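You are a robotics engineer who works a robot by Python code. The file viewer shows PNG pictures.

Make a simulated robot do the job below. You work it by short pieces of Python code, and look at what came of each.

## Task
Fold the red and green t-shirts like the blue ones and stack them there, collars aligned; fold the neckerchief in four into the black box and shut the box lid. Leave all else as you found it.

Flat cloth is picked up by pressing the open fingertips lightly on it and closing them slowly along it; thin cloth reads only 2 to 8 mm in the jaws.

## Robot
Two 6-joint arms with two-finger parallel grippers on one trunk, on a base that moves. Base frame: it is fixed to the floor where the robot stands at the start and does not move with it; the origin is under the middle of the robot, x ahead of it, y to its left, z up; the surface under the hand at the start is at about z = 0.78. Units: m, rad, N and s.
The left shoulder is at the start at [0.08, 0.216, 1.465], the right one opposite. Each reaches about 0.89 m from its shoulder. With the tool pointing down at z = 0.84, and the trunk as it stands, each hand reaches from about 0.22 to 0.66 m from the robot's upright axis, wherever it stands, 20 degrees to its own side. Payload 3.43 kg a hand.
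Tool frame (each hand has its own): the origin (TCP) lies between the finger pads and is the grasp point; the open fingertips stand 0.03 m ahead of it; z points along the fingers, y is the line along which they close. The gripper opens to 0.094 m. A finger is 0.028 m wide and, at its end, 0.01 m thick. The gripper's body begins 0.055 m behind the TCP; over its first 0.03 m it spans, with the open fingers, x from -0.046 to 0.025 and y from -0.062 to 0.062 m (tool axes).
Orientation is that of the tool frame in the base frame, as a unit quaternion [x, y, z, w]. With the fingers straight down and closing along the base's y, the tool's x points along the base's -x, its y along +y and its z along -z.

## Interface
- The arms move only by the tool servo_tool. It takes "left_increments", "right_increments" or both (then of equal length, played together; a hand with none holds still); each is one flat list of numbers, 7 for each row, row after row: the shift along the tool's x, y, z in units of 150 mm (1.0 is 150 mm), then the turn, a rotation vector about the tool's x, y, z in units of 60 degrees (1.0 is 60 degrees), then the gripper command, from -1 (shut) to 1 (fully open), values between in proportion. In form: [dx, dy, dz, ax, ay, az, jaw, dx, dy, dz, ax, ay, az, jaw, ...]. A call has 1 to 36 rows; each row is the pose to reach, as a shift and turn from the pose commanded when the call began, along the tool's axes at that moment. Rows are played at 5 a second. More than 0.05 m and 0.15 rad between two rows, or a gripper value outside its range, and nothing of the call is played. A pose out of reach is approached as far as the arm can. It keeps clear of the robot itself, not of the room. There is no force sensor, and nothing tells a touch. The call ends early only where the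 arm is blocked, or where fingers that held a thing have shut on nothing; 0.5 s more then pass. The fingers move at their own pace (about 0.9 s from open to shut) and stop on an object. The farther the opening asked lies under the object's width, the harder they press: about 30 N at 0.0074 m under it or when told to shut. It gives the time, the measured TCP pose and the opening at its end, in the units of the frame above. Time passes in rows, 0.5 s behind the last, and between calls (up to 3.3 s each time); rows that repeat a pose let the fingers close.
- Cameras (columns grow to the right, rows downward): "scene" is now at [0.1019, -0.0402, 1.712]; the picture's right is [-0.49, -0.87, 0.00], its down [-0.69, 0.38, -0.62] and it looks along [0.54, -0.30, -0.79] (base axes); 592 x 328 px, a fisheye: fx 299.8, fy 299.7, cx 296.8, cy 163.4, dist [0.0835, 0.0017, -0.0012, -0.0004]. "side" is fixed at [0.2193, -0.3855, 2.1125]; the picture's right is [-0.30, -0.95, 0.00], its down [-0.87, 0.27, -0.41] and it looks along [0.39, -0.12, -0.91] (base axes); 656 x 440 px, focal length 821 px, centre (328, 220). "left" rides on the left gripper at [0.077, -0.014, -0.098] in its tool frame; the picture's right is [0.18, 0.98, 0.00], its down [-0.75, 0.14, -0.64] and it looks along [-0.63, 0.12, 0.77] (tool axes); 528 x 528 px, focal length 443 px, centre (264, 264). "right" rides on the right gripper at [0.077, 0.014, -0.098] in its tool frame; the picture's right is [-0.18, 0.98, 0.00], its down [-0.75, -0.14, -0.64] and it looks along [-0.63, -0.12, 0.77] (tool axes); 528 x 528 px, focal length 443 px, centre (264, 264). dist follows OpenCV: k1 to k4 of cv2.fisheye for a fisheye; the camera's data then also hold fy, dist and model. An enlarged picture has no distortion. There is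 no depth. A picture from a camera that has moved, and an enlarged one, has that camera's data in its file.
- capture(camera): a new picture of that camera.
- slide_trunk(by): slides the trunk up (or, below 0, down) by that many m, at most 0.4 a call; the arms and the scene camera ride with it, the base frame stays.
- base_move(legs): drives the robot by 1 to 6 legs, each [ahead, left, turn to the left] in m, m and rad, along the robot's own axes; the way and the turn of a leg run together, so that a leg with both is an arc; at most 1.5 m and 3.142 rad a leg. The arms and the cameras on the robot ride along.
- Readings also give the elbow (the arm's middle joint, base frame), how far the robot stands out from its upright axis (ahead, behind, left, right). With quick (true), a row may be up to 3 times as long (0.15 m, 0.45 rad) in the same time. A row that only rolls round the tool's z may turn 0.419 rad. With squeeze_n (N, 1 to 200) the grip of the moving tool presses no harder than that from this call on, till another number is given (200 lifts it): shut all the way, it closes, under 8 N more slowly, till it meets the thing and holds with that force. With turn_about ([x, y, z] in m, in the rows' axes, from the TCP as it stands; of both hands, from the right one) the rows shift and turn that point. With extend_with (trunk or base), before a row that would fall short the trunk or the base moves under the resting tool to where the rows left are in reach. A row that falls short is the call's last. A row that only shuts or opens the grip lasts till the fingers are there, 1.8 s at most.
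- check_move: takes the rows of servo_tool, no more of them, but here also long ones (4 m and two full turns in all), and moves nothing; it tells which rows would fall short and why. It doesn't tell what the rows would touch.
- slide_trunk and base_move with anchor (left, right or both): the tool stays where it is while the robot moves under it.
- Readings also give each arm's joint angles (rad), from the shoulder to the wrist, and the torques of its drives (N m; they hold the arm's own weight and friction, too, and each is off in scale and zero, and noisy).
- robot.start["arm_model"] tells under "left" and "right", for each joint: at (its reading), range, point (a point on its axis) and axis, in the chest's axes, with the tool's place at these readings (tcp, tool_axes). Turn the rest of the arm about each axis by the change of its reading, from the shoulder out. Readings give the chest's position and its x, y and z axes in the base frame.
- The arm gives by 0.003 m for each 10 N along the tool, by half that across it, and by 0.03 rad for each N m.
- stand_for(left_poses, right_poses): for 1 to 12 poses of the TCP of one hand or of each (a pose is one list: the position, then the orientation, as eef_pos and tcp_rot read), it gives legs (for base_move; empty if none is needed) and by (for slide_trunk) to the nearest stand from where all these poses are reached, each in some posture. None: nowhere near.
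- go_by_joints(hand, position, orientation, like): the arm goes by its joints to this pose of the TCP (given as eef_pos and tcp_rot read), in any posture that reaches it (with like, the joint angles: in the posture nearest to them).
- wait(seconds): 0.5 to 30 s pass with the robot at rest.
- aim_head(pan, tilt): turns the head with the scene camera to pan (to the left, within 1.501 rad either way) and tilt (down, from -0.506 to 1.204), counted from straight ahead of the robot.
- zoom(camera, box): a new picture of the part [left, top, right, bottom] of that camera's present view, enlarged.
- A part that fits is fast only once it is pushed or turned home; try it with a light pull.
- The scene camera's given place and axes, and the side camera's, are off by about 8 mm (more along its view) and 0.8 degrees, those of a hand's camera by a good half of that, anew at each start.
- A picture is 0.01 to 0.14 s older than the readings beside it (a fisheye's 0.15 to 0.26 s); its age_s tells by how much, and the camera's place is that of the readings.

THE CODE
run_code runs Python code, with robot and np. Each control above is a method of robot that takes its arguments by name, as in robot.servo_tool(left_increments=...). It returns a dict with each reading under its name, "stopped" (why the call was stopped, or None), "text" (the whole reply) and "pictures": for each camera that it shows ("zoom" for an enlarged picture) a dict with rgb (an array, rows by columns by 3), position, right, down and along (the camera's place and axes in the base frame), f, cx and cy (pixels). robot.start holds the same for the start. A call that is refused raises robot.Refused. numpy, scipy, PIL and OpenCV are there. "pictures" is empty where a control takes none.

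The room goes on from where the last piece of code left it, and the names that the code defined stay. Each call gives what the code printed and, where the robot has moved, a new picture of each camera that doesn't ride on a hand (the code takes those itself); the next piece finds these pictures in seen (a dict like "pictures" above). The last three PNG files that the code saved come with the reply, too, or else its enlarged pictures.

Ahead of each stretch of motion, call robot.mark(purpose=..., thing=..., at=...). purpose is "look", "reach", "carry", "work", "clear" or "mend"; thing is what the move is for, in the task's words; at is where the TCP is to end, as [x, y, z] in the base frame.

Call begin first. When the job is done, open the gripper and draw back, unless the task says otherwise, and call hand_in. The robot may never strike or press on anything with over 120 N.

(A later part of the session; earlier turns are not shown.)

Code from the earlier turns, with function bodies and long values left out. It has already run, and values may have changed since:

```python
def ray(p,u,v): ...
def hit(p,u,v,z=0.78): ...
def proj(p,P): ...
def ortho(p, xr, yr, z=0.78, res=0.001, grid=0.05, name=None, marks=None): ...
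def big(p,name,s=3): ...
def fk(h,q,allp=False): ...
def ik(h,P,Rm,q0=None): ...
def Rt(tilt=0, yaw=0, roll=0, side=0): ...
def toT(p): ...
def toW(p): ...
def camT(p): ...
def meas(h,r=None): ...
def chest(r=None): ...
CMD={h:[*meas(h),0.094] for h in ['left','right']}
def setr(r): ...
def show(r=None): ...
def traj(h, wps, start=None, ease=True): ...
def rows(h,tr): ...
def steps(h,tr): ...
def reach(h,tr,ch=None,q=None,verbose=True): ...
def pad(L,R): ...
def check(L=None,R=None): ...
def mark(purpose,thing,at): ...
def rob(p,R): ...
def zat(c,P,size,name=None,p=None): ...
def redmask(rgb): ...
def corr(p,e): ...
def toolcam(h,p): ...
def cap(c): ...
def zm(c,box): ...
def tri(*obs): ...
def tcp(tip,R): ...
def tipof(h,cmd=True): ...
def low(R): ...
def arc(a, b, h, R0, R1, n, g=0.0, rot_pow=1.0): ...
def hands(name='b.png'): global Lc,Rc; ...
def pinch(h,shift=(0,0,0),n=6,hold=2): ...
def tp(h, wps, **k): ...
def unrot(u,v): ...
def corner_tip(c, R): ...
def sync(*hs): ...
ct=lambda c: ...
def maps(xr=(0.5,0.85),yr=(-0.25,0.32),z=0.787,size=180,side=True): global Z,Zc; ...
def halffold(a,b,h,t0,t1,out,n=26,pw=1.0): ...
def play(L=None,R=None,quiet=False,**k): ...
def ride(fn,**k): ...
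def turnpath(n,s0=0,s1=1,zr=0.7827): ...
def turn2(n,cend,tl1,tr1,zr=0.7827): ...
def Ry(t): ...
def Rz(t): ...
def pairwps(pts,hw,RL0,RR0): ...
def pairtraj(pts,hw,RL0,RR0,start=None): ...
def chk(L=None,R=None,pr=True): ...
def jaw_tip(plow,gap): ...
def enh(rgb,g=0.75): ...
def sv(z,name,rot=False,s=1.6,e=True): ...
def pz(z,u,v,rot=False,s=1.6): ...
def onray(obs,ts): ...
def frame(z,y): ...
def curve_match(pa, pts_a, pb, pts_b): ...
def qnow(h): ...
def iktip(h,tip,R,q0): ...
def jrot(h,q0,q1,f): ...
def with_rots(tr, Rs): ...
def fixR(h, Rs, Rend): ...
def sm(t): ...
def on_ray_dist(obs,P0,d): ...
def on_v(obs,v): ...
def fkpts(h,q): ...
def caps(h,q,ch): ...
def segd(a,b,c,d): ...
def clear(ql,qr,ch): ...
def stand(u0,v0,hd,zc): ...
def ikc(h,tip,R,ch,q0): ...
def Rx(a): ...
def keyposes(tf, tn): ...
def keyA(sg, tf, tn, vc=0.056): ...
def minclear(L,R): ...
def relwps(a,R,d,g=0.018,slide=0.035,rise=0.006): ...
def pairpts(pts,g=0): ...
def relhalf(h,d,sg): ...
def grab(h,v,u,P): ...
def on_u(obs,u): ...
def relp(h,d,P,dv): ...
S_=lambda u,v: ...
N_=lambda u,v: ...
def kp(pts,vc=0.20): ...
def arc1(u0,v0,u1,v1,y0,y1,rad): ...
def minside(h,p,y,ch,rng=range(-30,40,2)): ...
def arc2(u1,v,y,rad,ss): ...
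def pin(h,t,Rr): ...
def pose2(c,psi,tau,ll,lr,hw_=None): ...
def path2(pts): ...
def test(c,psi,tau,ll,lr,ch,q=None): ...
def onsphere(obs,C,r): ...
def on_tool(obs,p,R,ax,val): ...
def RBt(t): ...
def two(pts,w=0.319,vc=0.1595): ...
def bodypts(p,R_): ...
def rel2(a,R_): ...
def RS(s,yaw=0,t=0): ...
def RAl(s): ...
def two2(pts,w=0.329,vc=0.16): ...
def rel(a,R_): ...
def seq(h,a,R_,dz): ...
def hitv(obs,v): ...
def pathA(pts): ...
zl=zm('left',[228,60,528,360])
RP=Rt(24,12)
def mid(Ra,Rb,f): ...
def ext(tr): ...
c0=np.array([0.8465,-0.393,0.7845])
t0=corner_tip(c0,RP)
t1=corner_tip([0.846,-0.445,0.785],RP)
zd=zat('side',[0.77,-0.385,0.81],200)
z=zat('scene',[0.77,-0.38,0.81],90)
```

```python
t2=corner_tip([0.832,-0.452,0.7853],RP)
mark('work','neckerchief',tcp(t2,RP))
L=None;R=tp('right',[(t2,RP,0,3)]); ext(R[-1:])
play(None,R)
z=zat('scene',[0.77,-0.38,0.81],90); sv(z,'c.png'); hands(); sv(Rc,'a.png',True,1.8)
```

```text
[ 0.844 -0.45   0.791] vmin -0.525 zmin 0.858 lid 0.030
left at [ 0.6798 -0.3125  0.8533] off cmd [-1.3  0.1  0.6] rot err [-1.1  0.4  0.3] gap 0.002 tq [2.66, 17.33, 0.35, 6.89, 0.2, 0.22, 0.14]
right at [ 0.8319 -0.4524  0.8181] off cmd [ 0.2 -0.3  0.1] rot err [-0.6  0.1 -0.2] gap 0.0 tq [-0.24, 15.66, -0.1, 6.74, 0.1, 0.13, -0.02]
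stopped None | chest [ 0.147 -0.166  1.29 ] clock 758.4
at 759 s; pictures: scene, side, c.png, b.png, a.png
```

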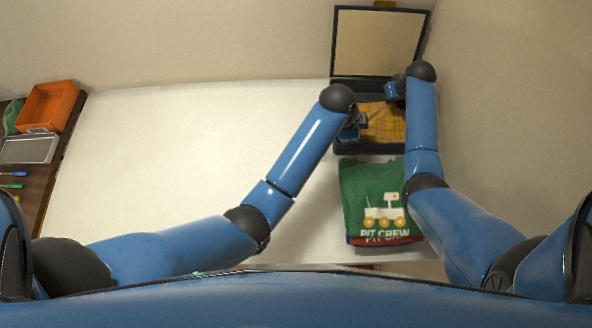

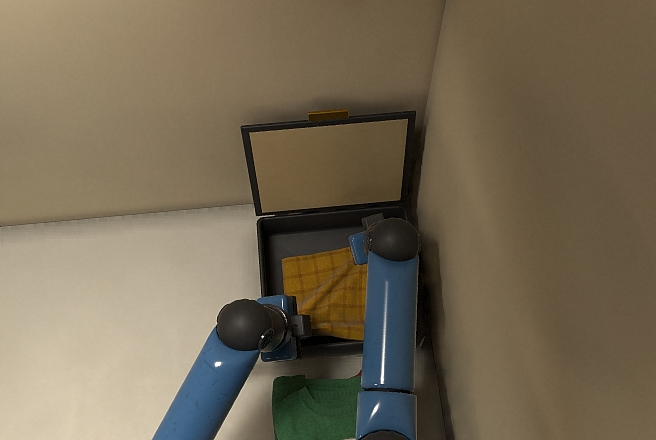

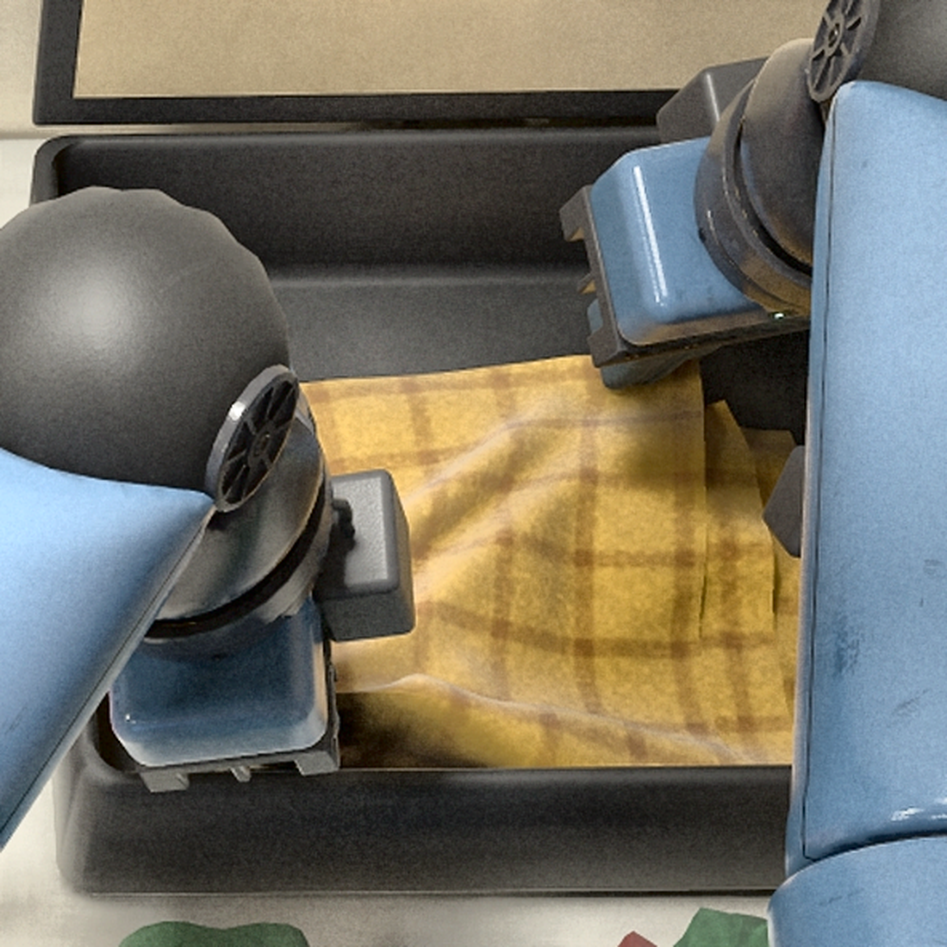

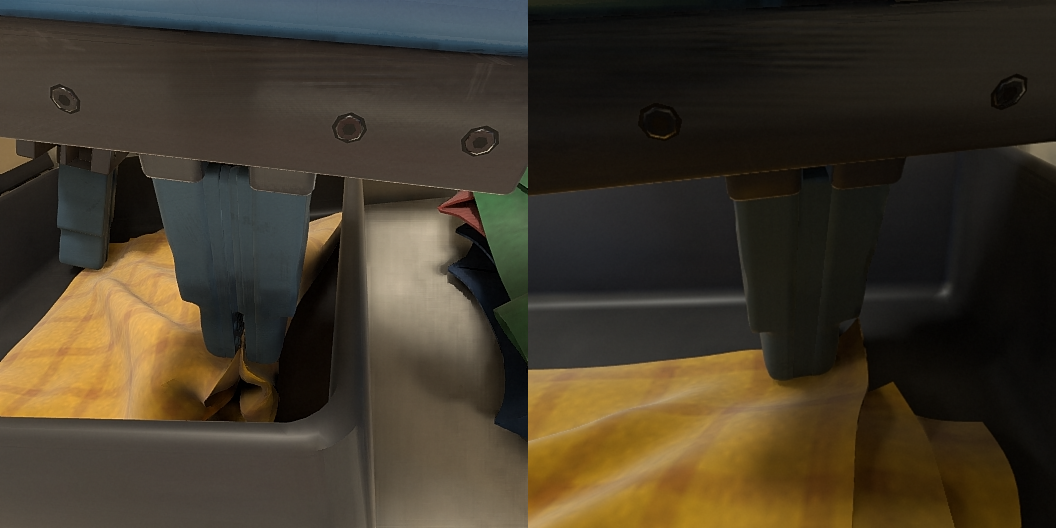

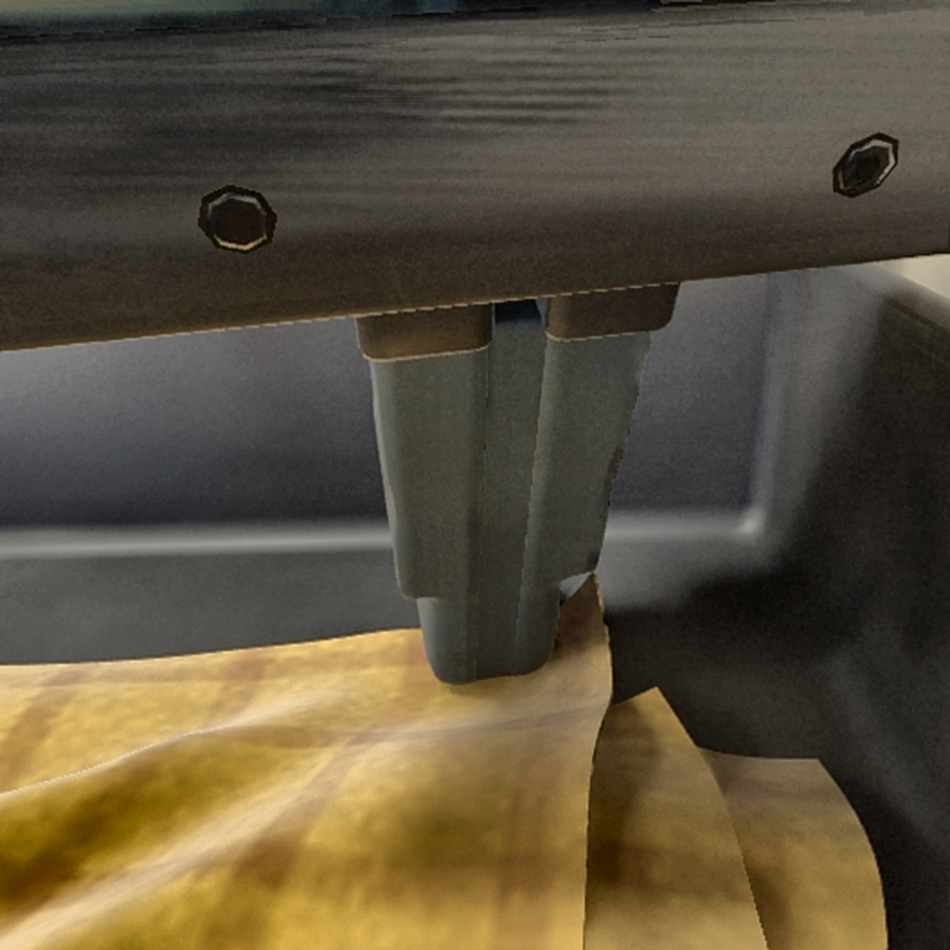

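```python
for nm,(a,b,zz) in dict(FO=(594,572,0.792),FOe=(586,900,0.790),FI=(657,687,0.790),FIe=(765,940,0.788),NI=(818,759,0.785),NIe=(885,930,0.785)).items():
    print(nm,hit(*pz(Rc,a,b,True,1.8),z=zz).round(4))
print('FO',tri(pz(Rc,594,572,True,1.8),pz(z,697,345)),'FI',tri(pz(Rc,657,687,True,1.8),pz(z,724,401)),'NI',tri(pz(Rc,818,759,True,1.8),pz(z,791,431)))
zd=zat('side',[0.75,-0.36,0.80],160); sv(zd,'c.png')
zl=zm('left',[128,60,528,460]); sv(zl,'b.png',True,1.8)
```

```text
FO [ 0.8535 -0.4715  0.792 ]
FOe [ 0.7886 -0.4642  0.79  ]
FI [ 0.8241 -0.4783  0.79  ]
FIe [ 0.785  -0.4836  0.788 ]
NI [ 0.8139 -0.4997  0.785 ]
NIe [ 0.7881 -0.4984  0.785 ]
FO (array([ 0.8386, -0.4689,  0.8008]), [1.4, 1.4]) FI (array([ 0.8256, -0.4783,  0.7883]), [0.4, 0.4]) NI (array([ 0.8248, -0.5044,  0.7734]), [0.5, 0.5])
at 759 s; pictures: c.png, b.png
```

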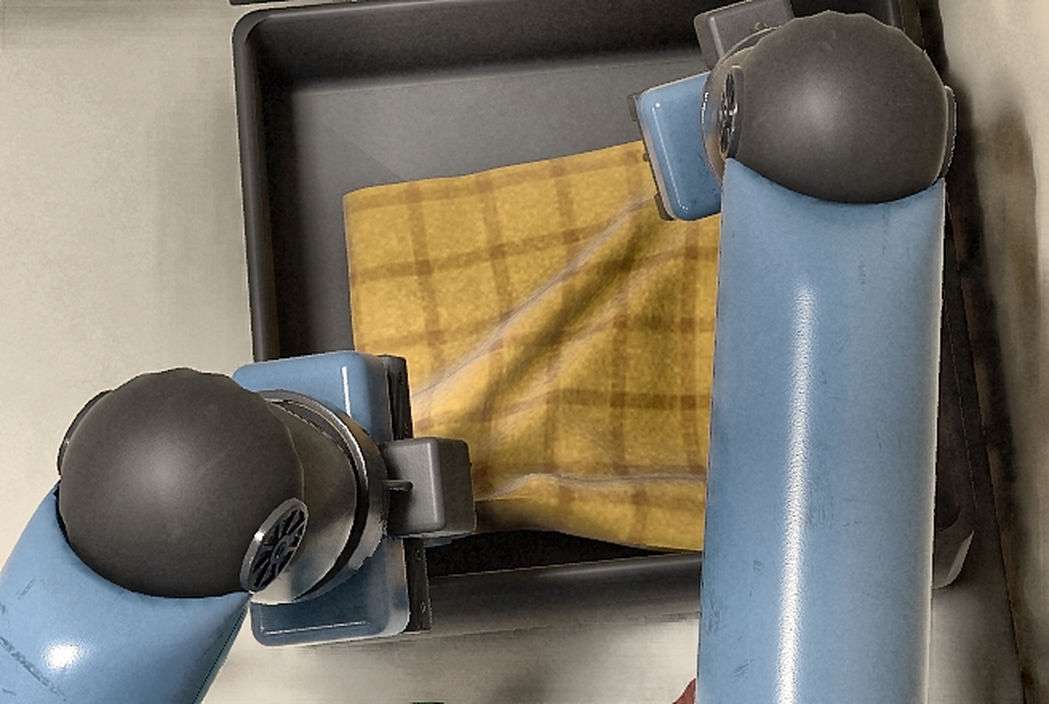

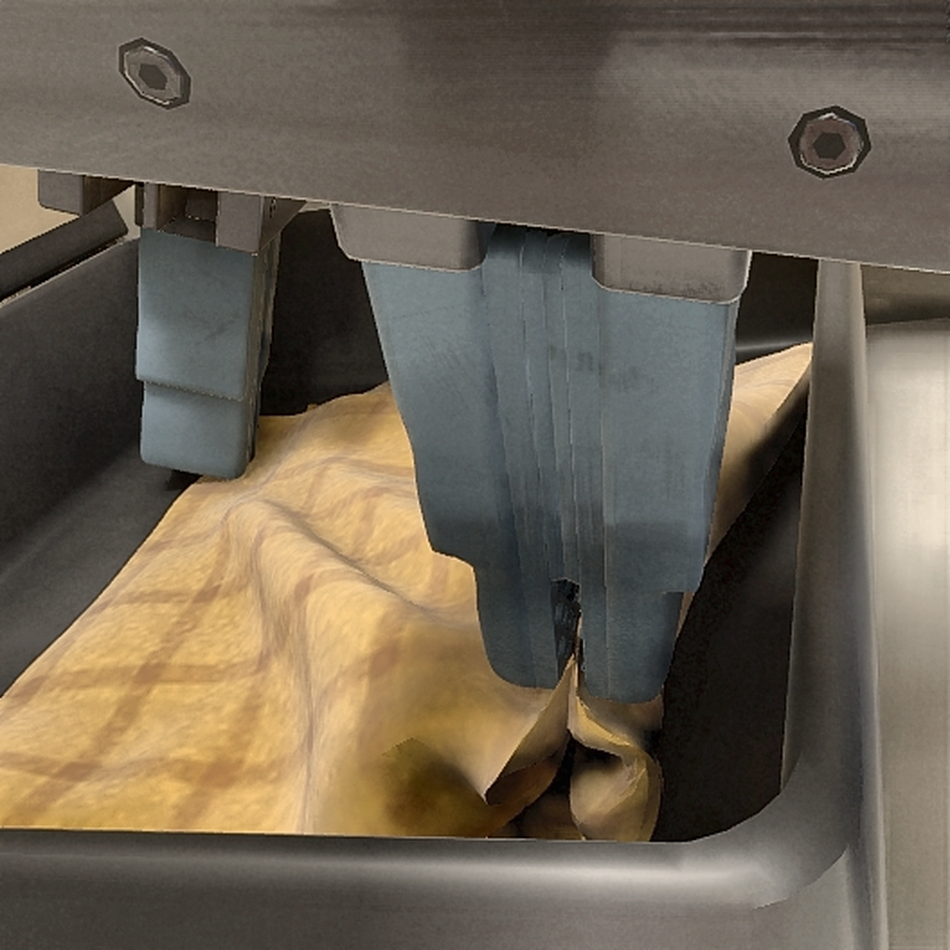

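```python
a=tipof('left'); R0=CMD['left'][1]
L=tp('left',[(a+[0.006,0,-0.001],R0,0.018,3),(a+[0.008,0,0.004],R0,0.02,2),(a+[0.010,0.008,0.04],R0,0.02,3),(np.array([0.69,-0.27,0.905]),R0,0.05,3),(np.array([0.65,-0.15,0.94]),Ry(20)@Rt(22,-90),0.094,5)])
if chk(L,None) and minclear(L,None)>0.008:
    mark('clear','neckerchief',L[-1][0])
    play(L,None)
    z=zat('scene',[0.75,-0.38,0.81],90); sv(z,'a.png')
    zd=zat('side',[0.75,-0.37,0.80],170); sv(zd,'c.png'); hands()
```

```text
every row is in reach
clear [0.08 0.08 0.08 0.08 0.08 0.08 0.08 0.08 0.09 0.1  0.12 0.14 0.17 0.2
 0.23 0.24] ik 0.0
left at [ 0.641  -0.1362  0.9631] off cmd [ 0.5  2.6 -3. ] rot err [-1.1  0.7  0.2] gap 0.094 tq [3.0, 12.38, 0.17, 5.53, 0.41, 0.37, 0.18]
right at [ 0.8319 -0.4523  0.8181] off cmd [ 0.2 -0.2  0.1] rot err [-0.6  0.1 -0.2] gap 0.0 tq [-0.5, 15.31, -0.08, 6.8, 0.07, 0.03, 0.01]
stopped None | chest [ 0.147 -0.166  1.29 ] clock 762.8
at 763 s; pictures: scene, side, a.png, c.png, b.png
```

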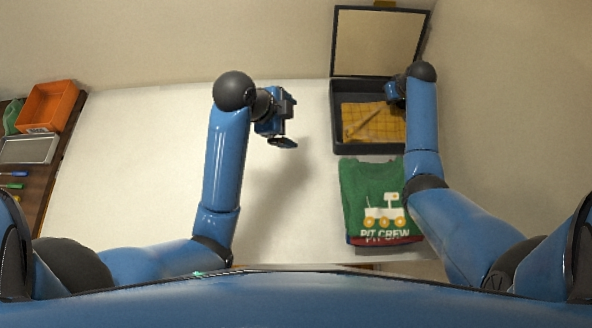

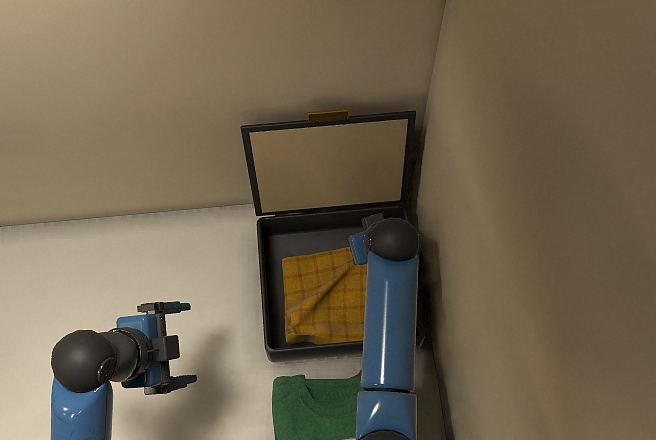

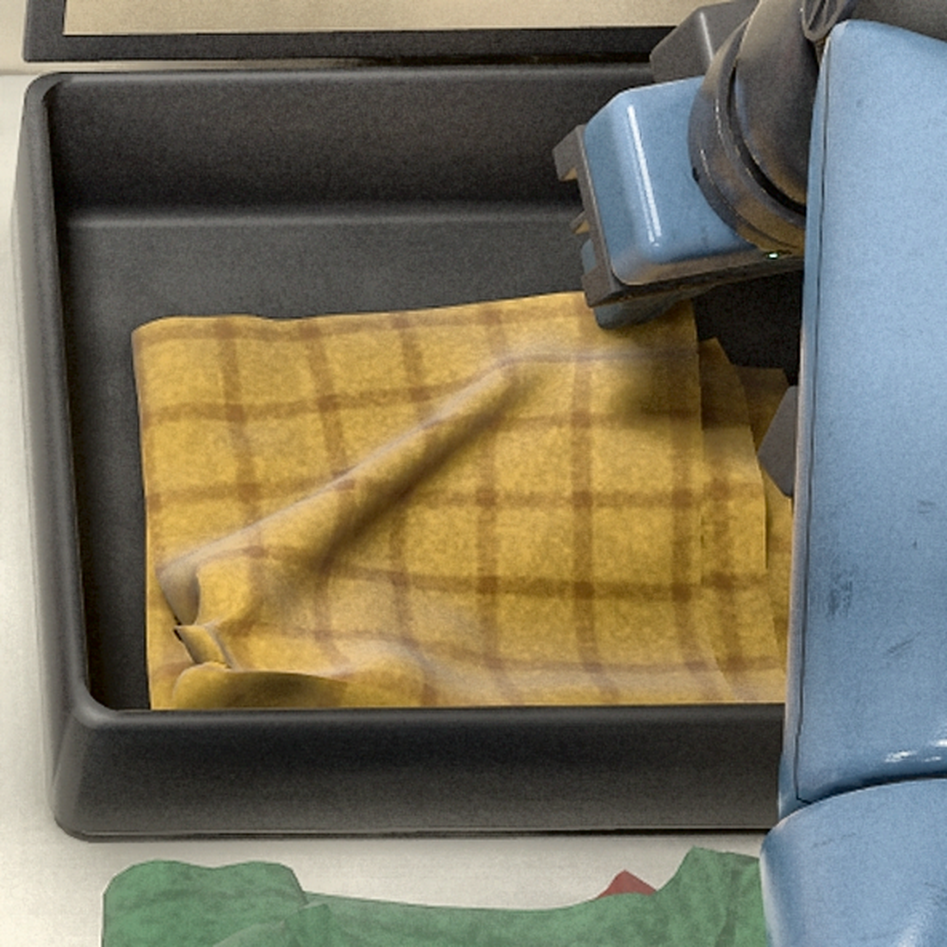

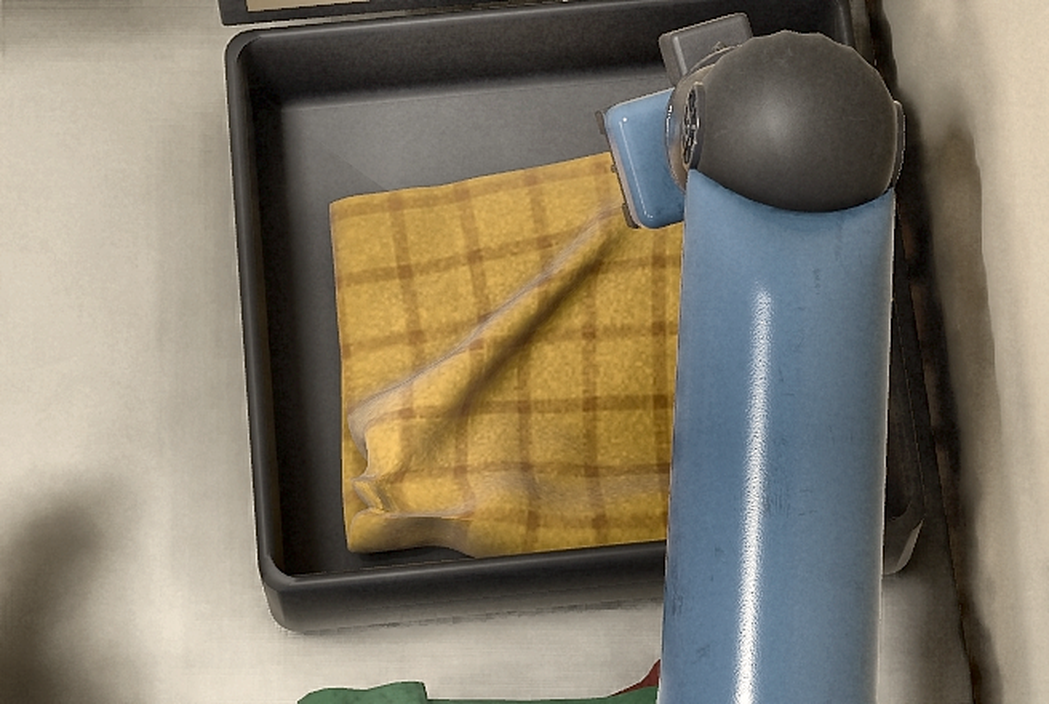

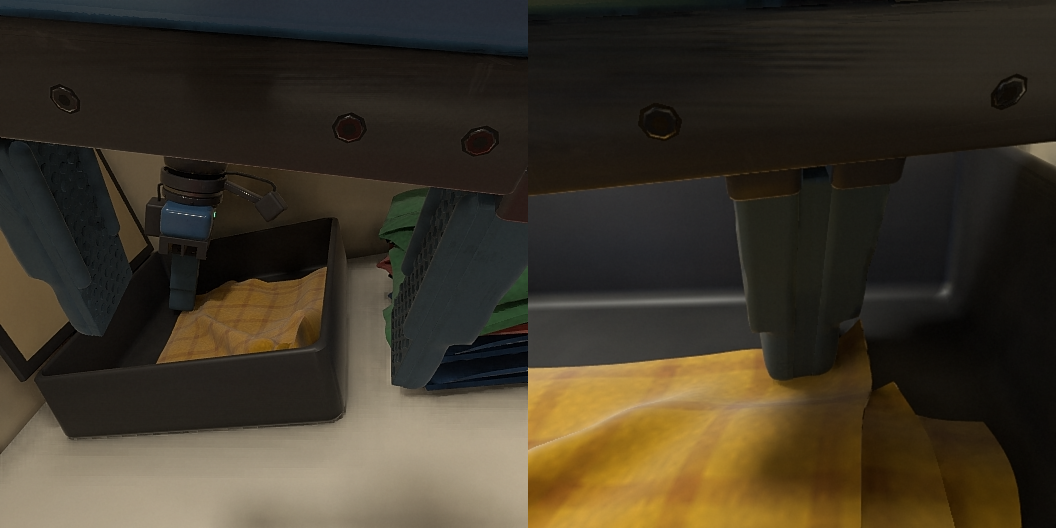

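```python
zl=zm('left',[180,140,390,350]); sv(zl,'b.png',True,1.8)
zd2=zat('side',[0.70,-0.33,0.80],60); sv(zd2,'c.png')
for nm,(a,b,zz) in dict(farL=(330,203,0.79),nearL=(350,550,0.795),fold=(600,548,0.795)).items():
    print(nm,hit(*pz(zd,a,b),z=zz).round(3))
```

```text
farL [ 0.827 -0.294  0.79 ]
nearL [ 0.676 -0.292  0.795]
fold [ 0.667 -0.391  0.795]
at 763 s; pictures: b.png, c.png
```

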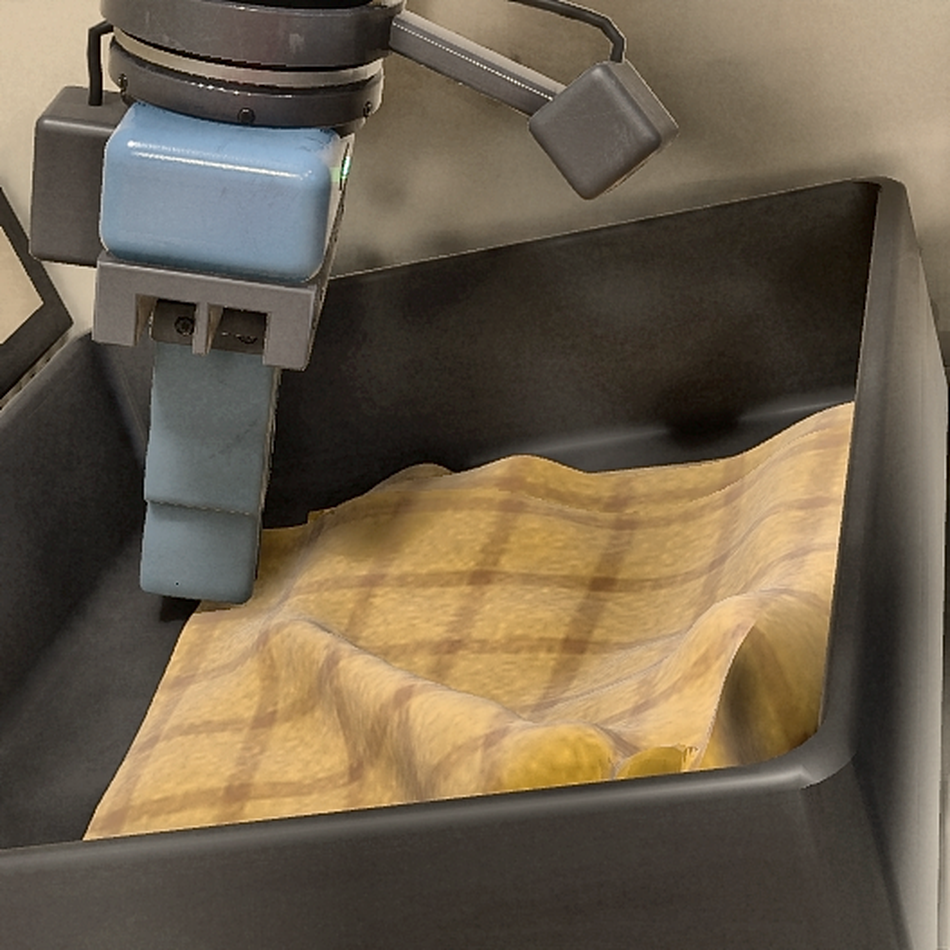

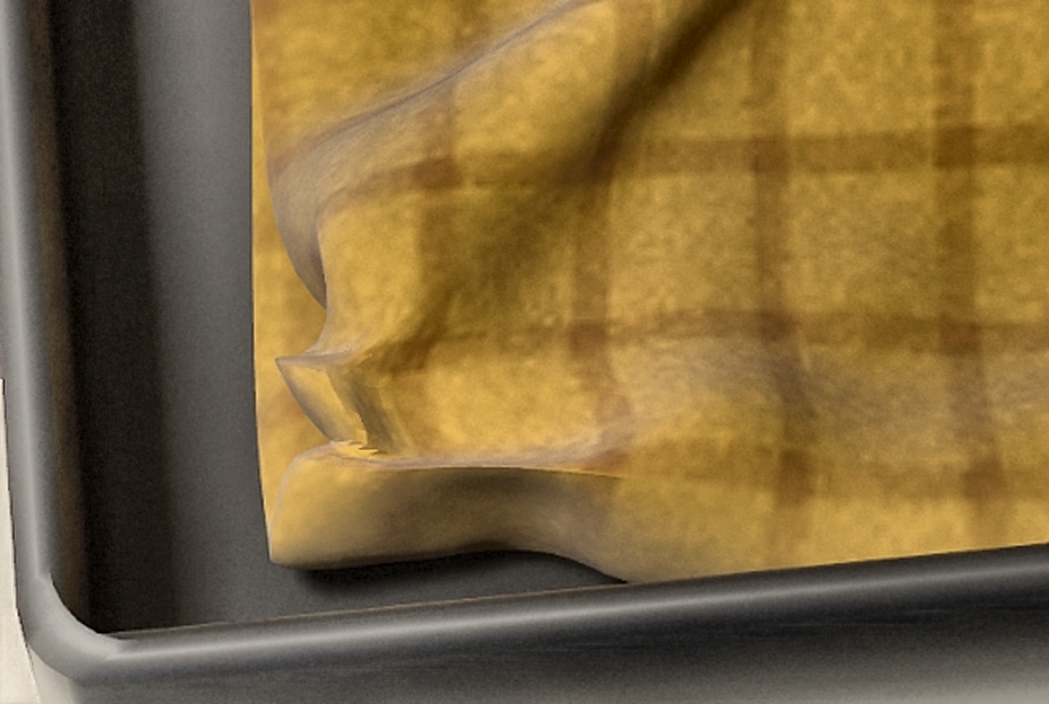

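```python
print('pinch ridge left',tri(pz(zd2,345,448),pz(zl,690,748,True,1.8)))
print('ridge right',tri(pz(zd2,510,468),pz(zl,755,620,True,1.8)))
print('ridge right2',tri(pz(zd2,600,472),pz(zl,760,595,True,1.8)))
print('arch',tri(pz(zd2,335,215),pz(zl,560,730,True,1.8)))
print('diag ridge',tri(pz(zd,478,345),pz(zl,400,690,True,1.8)))
```

```text
pinch ridge left (array([ 0.6837, -0.3031,  0.8211]), [0.0, 0.0])
ridge right (array([ 0.6738, -0.3258,  0.8313]), [1.7, 1.7])
ridge right2 (array([ 0.6738, -0.338 ,  0.8289]), [0.8, 0.8])
arch (array([ 0.7106, -0.305 ,  0.8275]), [4.6, 4.6])
diag ridge (array([ 0.7525, -0.3496,  0.8108]), [0.7, 0.7])
at 763 s; pictures: none, as the robot has not moved
```

```python
a=tipof('right'); RQ=Rt(4,6)
tq=np.array([0.692,-0.320,0.793])
R=tp('right',[(a+[-0.002,0.002,0.02],RP,0.0,2),(np.array([0.79,-0.41,0.85]),mid(RP,RQ,0.35),0.01,3),(np.array([0.715,-0.338,0.865]),mid(RP,RQ,0.9),0.02,4),(tq+[0.004,0,0.052],RQ,0.02,2)])
ext(R); ext([(tcp(tq,RQ),RQ,0)])
if chk(None,R) and minclear(None,R)>0.02:
    mark('reach','neckerchief',R[-1][0])
    play(None,R)
    z=zat('scene',[0.75,-0.40,0.81],95); sv(z,'a.png')
    zd=zat('side',[0.75,-0.39,0.80],170); sv(zd,'c.png'); hands()
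```

```text
[ 0.843 -0.449  0.798] vmin -0.524 zmin 0.865 lid 0.032
[ 0.842 -0.448  0.811] vmin -0.523 zmin 0.878 lid 0.035
[ 0.831 -0.44   0.824] vmin -0.515 zmin 0.893 lid 0.045
[ 0.811 -0.426  0.84 ] vmin -0.499 zmin 0.911 lid 0.064
[ 0.79 -0.41  0.85] vmin -0.481 zmin 0.924 lid 0.082
[ 0.77  -0.393  0.856] vmin -0.463 zmin 0.932 lid 0.099
[ 0.75  -0.372  0.86 ] vmin -0.441 zmin 0.939 lid 0.115
[ 0.73  -0.353  0.864] vmin -0.420 zmin 0.944 lid 0.127
[ 0.715 -0.338  0.865] vmin -0.404 zmin 0.947 lid 0.136
[ 0.702 -0.326  0.855] vmin -0.392 zmin 0.938 lid 0.144
[ 0.696 -0.32   0.845] vmin -0.385 zmin 0.928 lid 0.147
[ 0.692 -0.32   0.793] vmin -0.385 zmin 0.876 lid 0.144
every row is in reach
clear [0.24 0.24 0.23 0.22 0.2  0.18 0.15 0.13 0.11 0.09 0.08] ik 0.0032
left at [ 0.6412 -0.1362  0.9629] off cmd [ 0.7  2.5 -3.2] rot err [-1.2  0.7  0.2] gap 0.094 tq [2.85, 11.83, -0.09, 6.13, 0.35, 0.34, 0.18]
right at [ 0.6953 -0.3182  0.8723] off cmd [ 1.4  2.  -2.6] rot err [-1.   0.2 -0.4] gap 0.02 tq [-0.29, 14.32, -0.17, 7.15, 0.13, 0.08, -0.02]
stopped None | chest [ 0.147 -0.166  1.29 ] clock 765.4
at 765 s; pictures: scene, side, a.png, c.png, b.png
```

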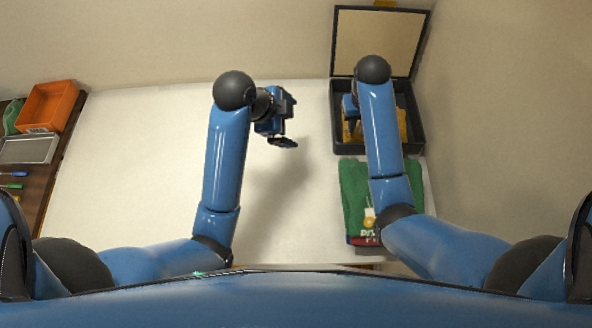

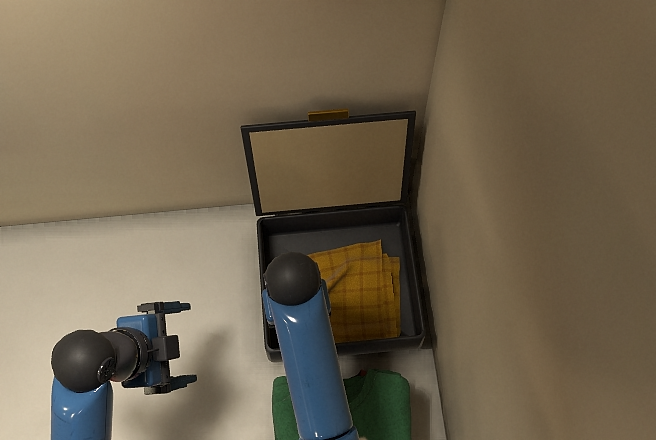

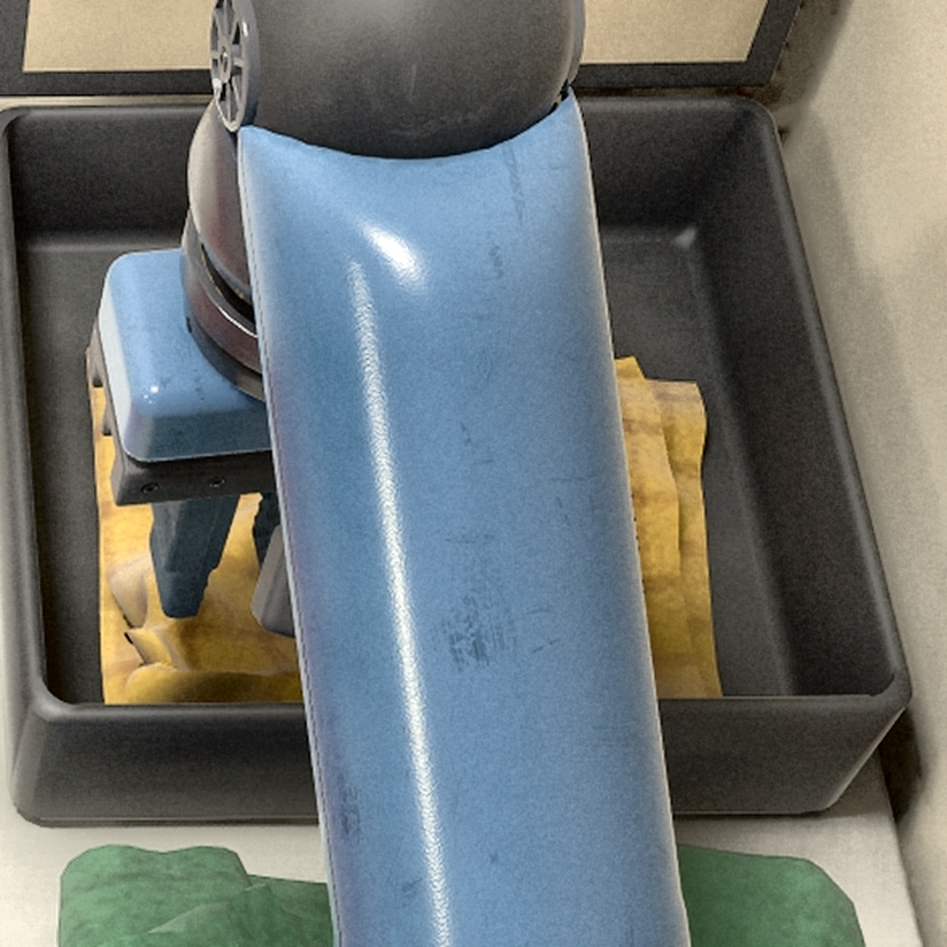

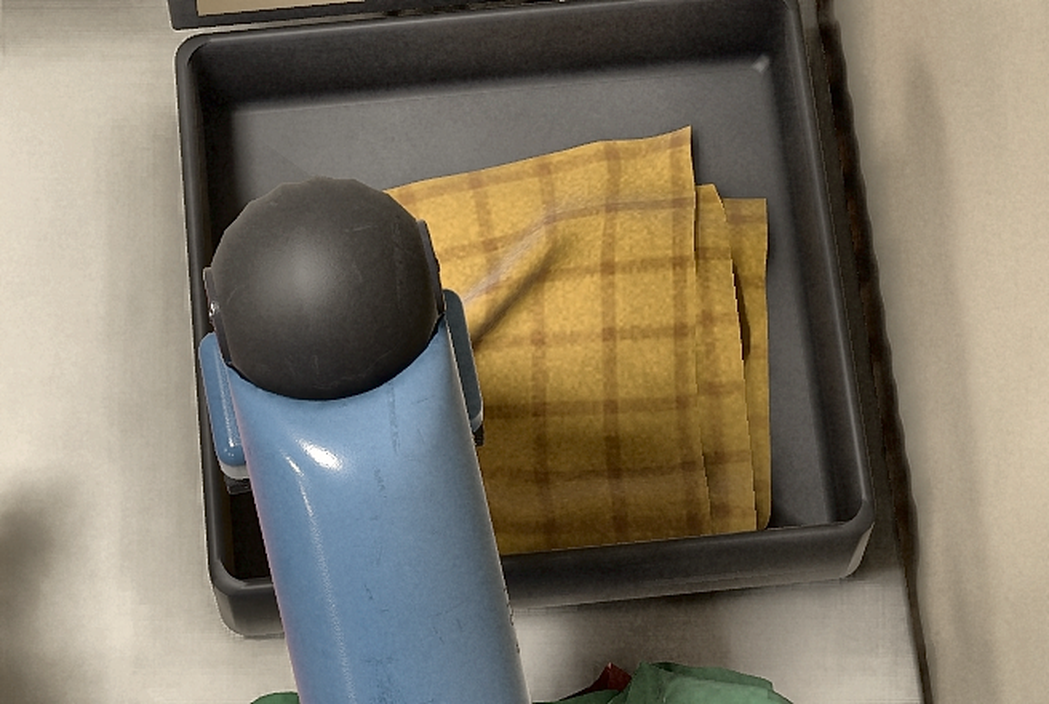

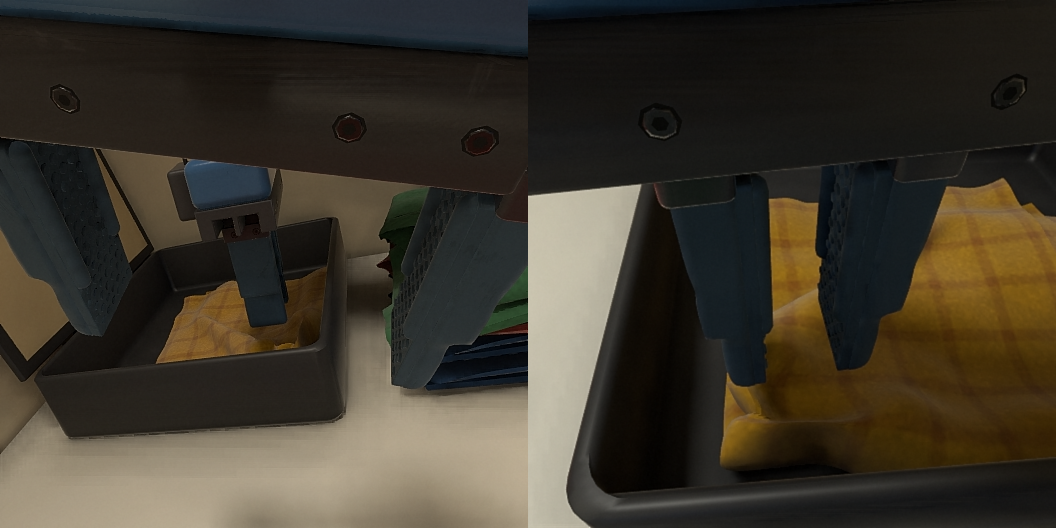

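```python
tq=np.array([0.686,-0.321,0.795])
mark('work','neckerchief',tcp(tq,RQ))
play(None,tp('right',[(tq+[0.002,0,0.016],RQ,0.02,3),(tq,RQ,0.02,3)]))
hands(); sv(Rc,'a.png',True,1.8)
```

```text
left at [ 0.641  -0.1362  0.963 ] off cmd [ 0.5  2.6 -3.1] rot err [-1.2  0.7  0.2] gap 0.094 tq [2.83, 12.02, -0.08, 6.34, 0.32, 0.29, 0.27]
right at [ 0.6851 -0.3195  0.8227] off cmd [ 1.2  1.7 -2.2] rot err [-1.   0.2 -0.3] gap 0.02 tq [-0.32, 12.88, -0.19, 7.05, 0.04, 0.13, 0.01]
stopped None | chest [ 0.147 -0.166  1.29 ] clock 766.9
at 767 s; pictures: scene, side, b.png, a.png
```

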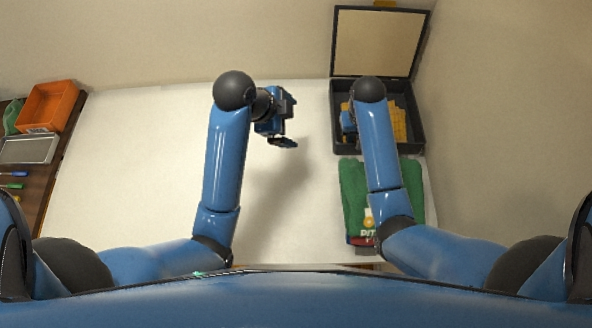

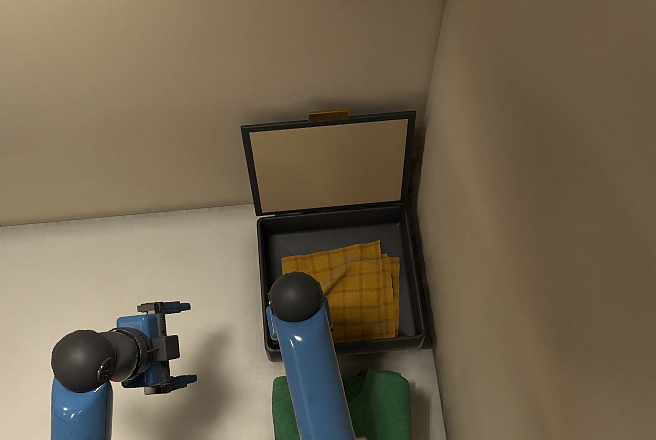

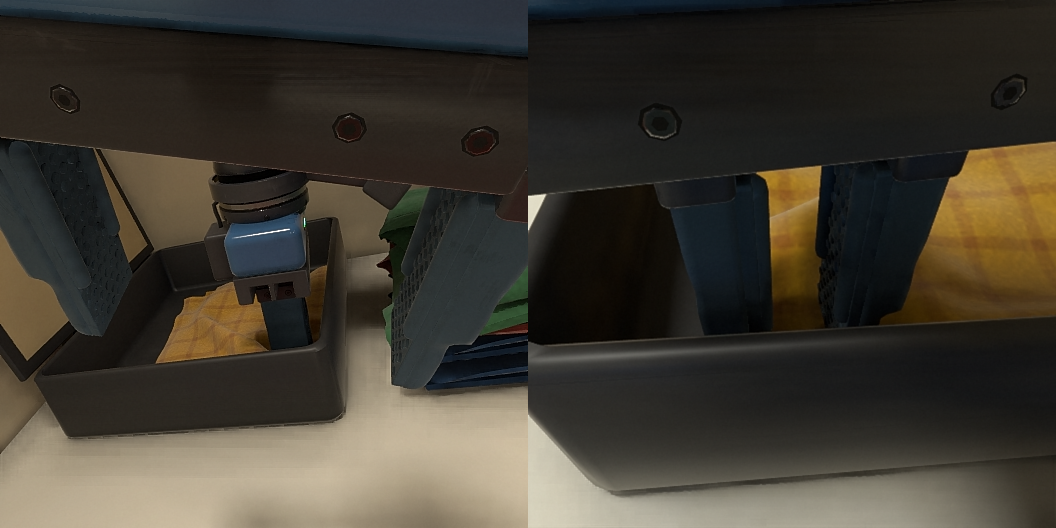

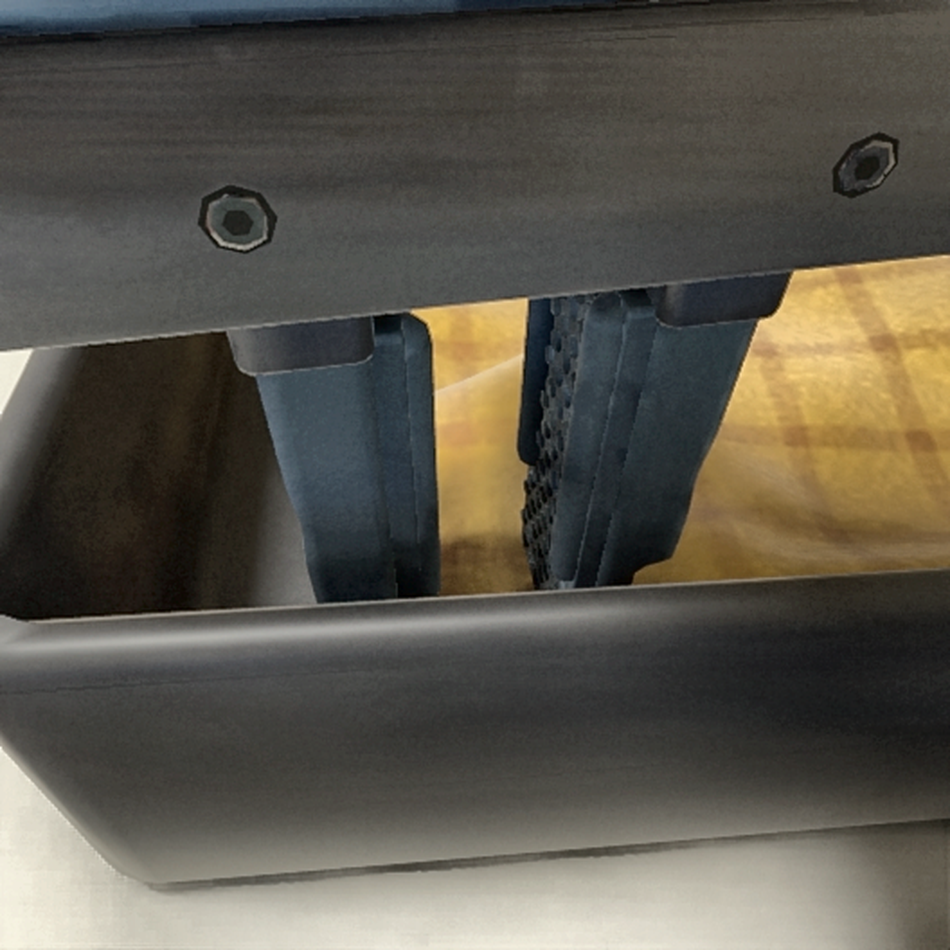

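```python
play(None,tp('right',[(tq+[0,0,-0.0035],RQ,0.02,2)]))
RM=Rt(20,3)
R=tp('right',[(tq+[0.001,0,0.03],RQ,0.02,3),(np.array([0.70,-0.328,0.875]),mid(RQ,RM,0.3),0.04,3),(np.array([0.735,-0.345,0.94]),RM,0.07,4)])
if chk(None,R):
    mark('reach','box lid',R[-1][0]); play(None,R)
    zd=zat('side',[0.75,-0.39,0.80],170); sv(zd,'c.png'); hands()
    zl=zm('left',[180,140,390,350]); sv(zl,'b.png',True,1.8); sv(Rc,'a.png',True,1.8)
```

```text
left at [ 0.6412 -0.1362  0.9629] off cmd [ 0.7  2.5 -3.2] rot err [-1.2  0.7  0.2] gap 0.094 tq [2.44, 12.15, -0.16, 5.67, 0.39, 0.25, 0.22]
right at [ 0.6849 -0.3203  0.8195] off cmd [ 1.   0.9 -1.9] rot err [-1.   0.2 -0.3] gap 0.02 tq [-0.2, 12.98, -0.21, 6.69, 0.09, -0.02, -0.01]
stopped None | chest [ 0.147 -0.166  1.29 ] clock 768.0
every row is in reach
left at [ 0.6412 -0.1363  0.9629] off cmd [ 0.8  2.4 -3.2] rot err [-1.2  0.7  0.2] gap 0.094 tq [2.66, 11.75, -0.18, 6.44, 0.31, 0.33, 0.22]
right at [ 0.7261 -0.3432  0.9663] off cmd [ 1.3  2.3 -1.9] rot err [-0.7  0.  -0.6] gap 0.07 tq [-0.8, 14.29, -0.12, 6.49, -0.03, 0.45, -0.02]
stopped None | chest [ 0.147 -0.166  1.29 ] clock 770.5
at 771 s; pictures: scene, side, c.png, b.png, a.png
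```

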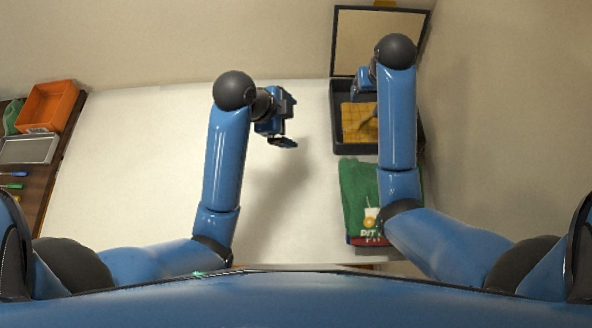

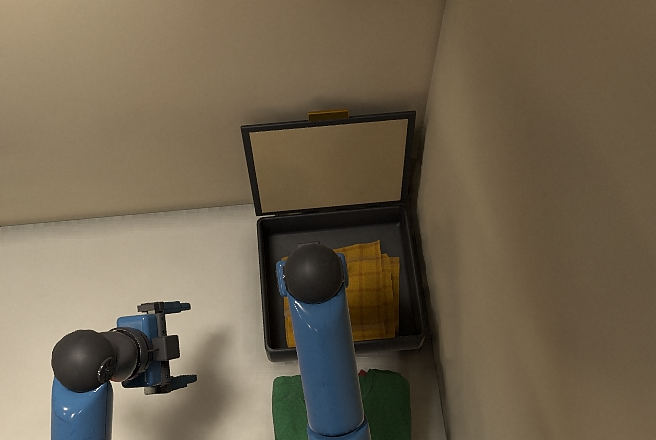

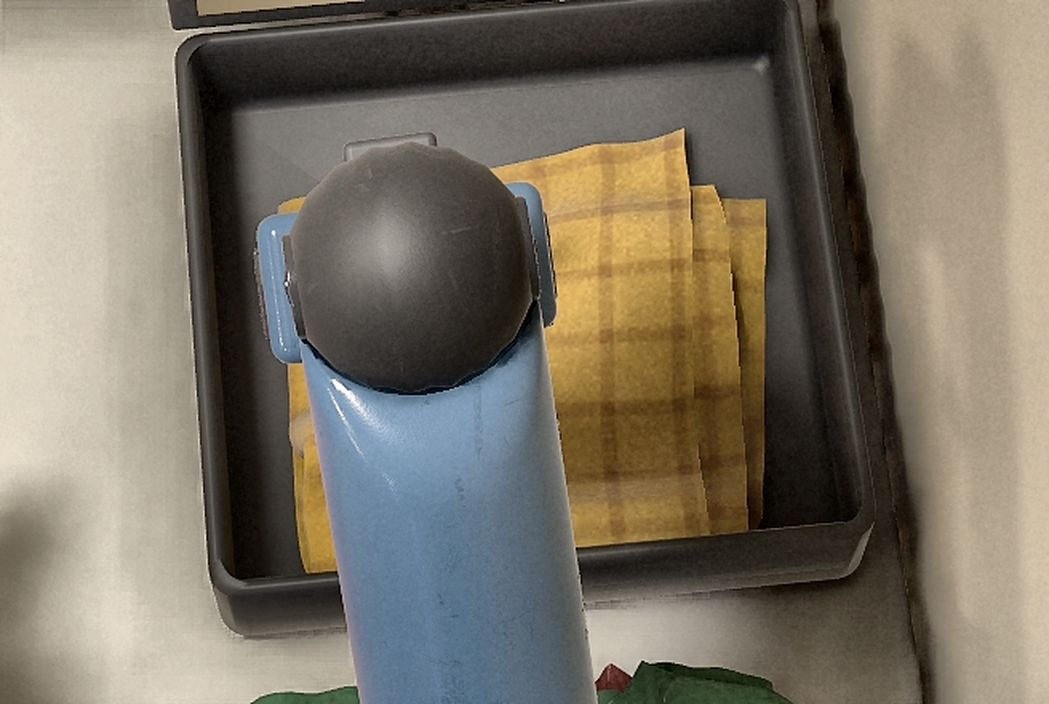

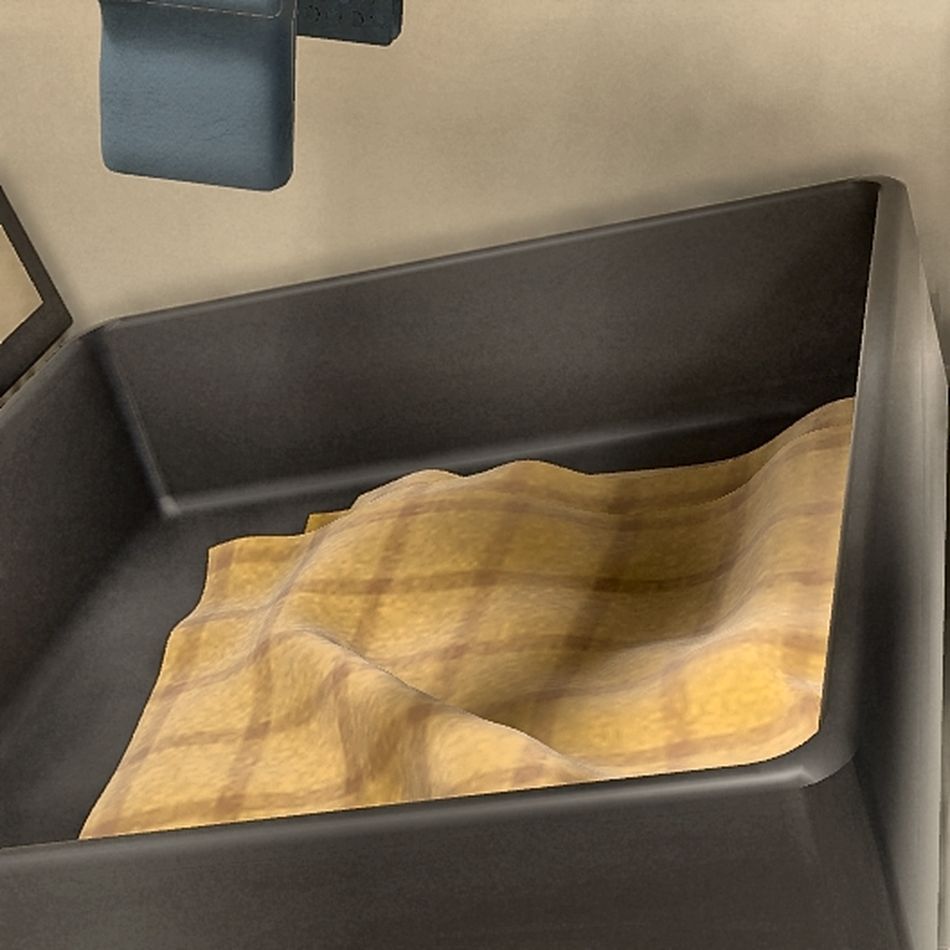

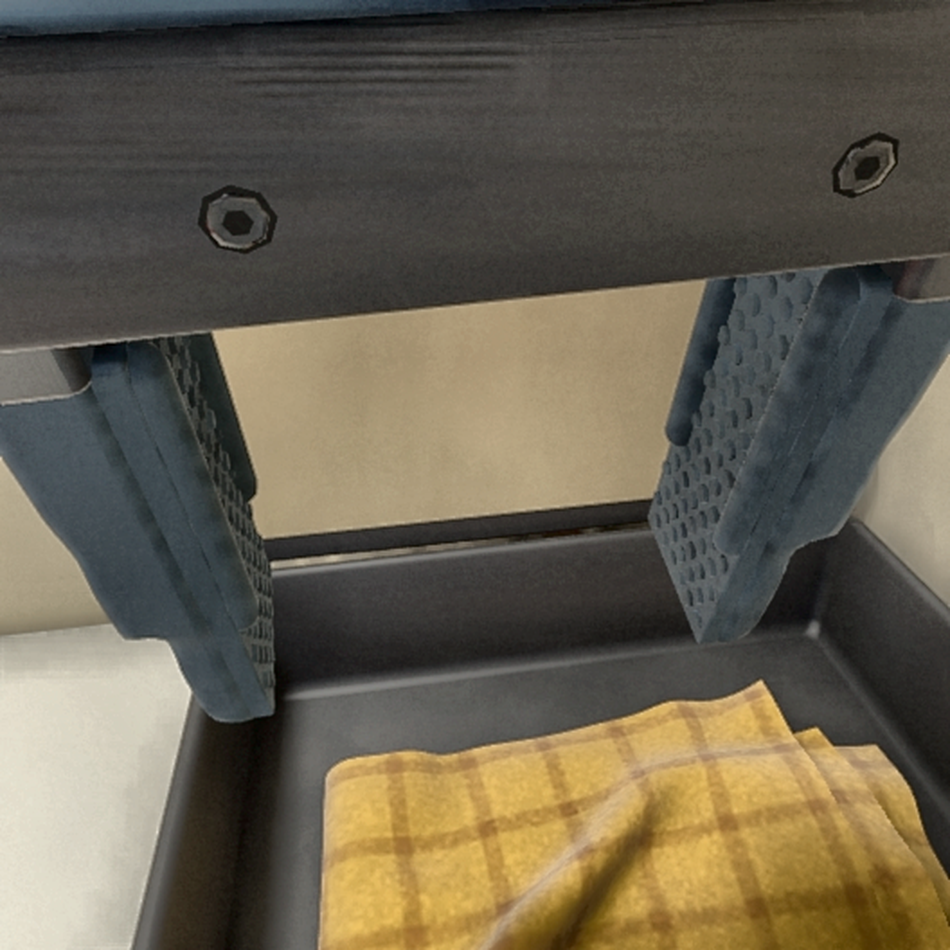

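```python
z=zat('scene',[0.75,-0.36,0.80],70); sv(z,'a.png')
for nm,(a,b,zz) in dict(FO=(684,128,0.788),FI=(712,185,0.789),NI=(766,199,0.785),farL=(279,205,0.79),nearL=(305,572,0.792),nearR=(762,525,0.795)).items():
    print(nm,hit(*pz(zd,a,b),z=zz).round(3))
zs=zat('side',[0.922,-0.385,1.098],45); sv(zs,'c.png')
zt=zat('scene',[0.922,-0.385,1.098],45); sv(zt,'b.png')
```

```text
FO [ 0.848 -0.467  0.788]
FI [ 0.821 -0.475  0.789]
NI [ 0.814 -0.497  0.785]
farL [ 0.829 -0.293  0.79 ]
nearL [ 0.669 -0.293  0.792]
nearR [ 0.671 -0.477  0.795]
at 771 s; pictures: a.png, c.png, b.png
```

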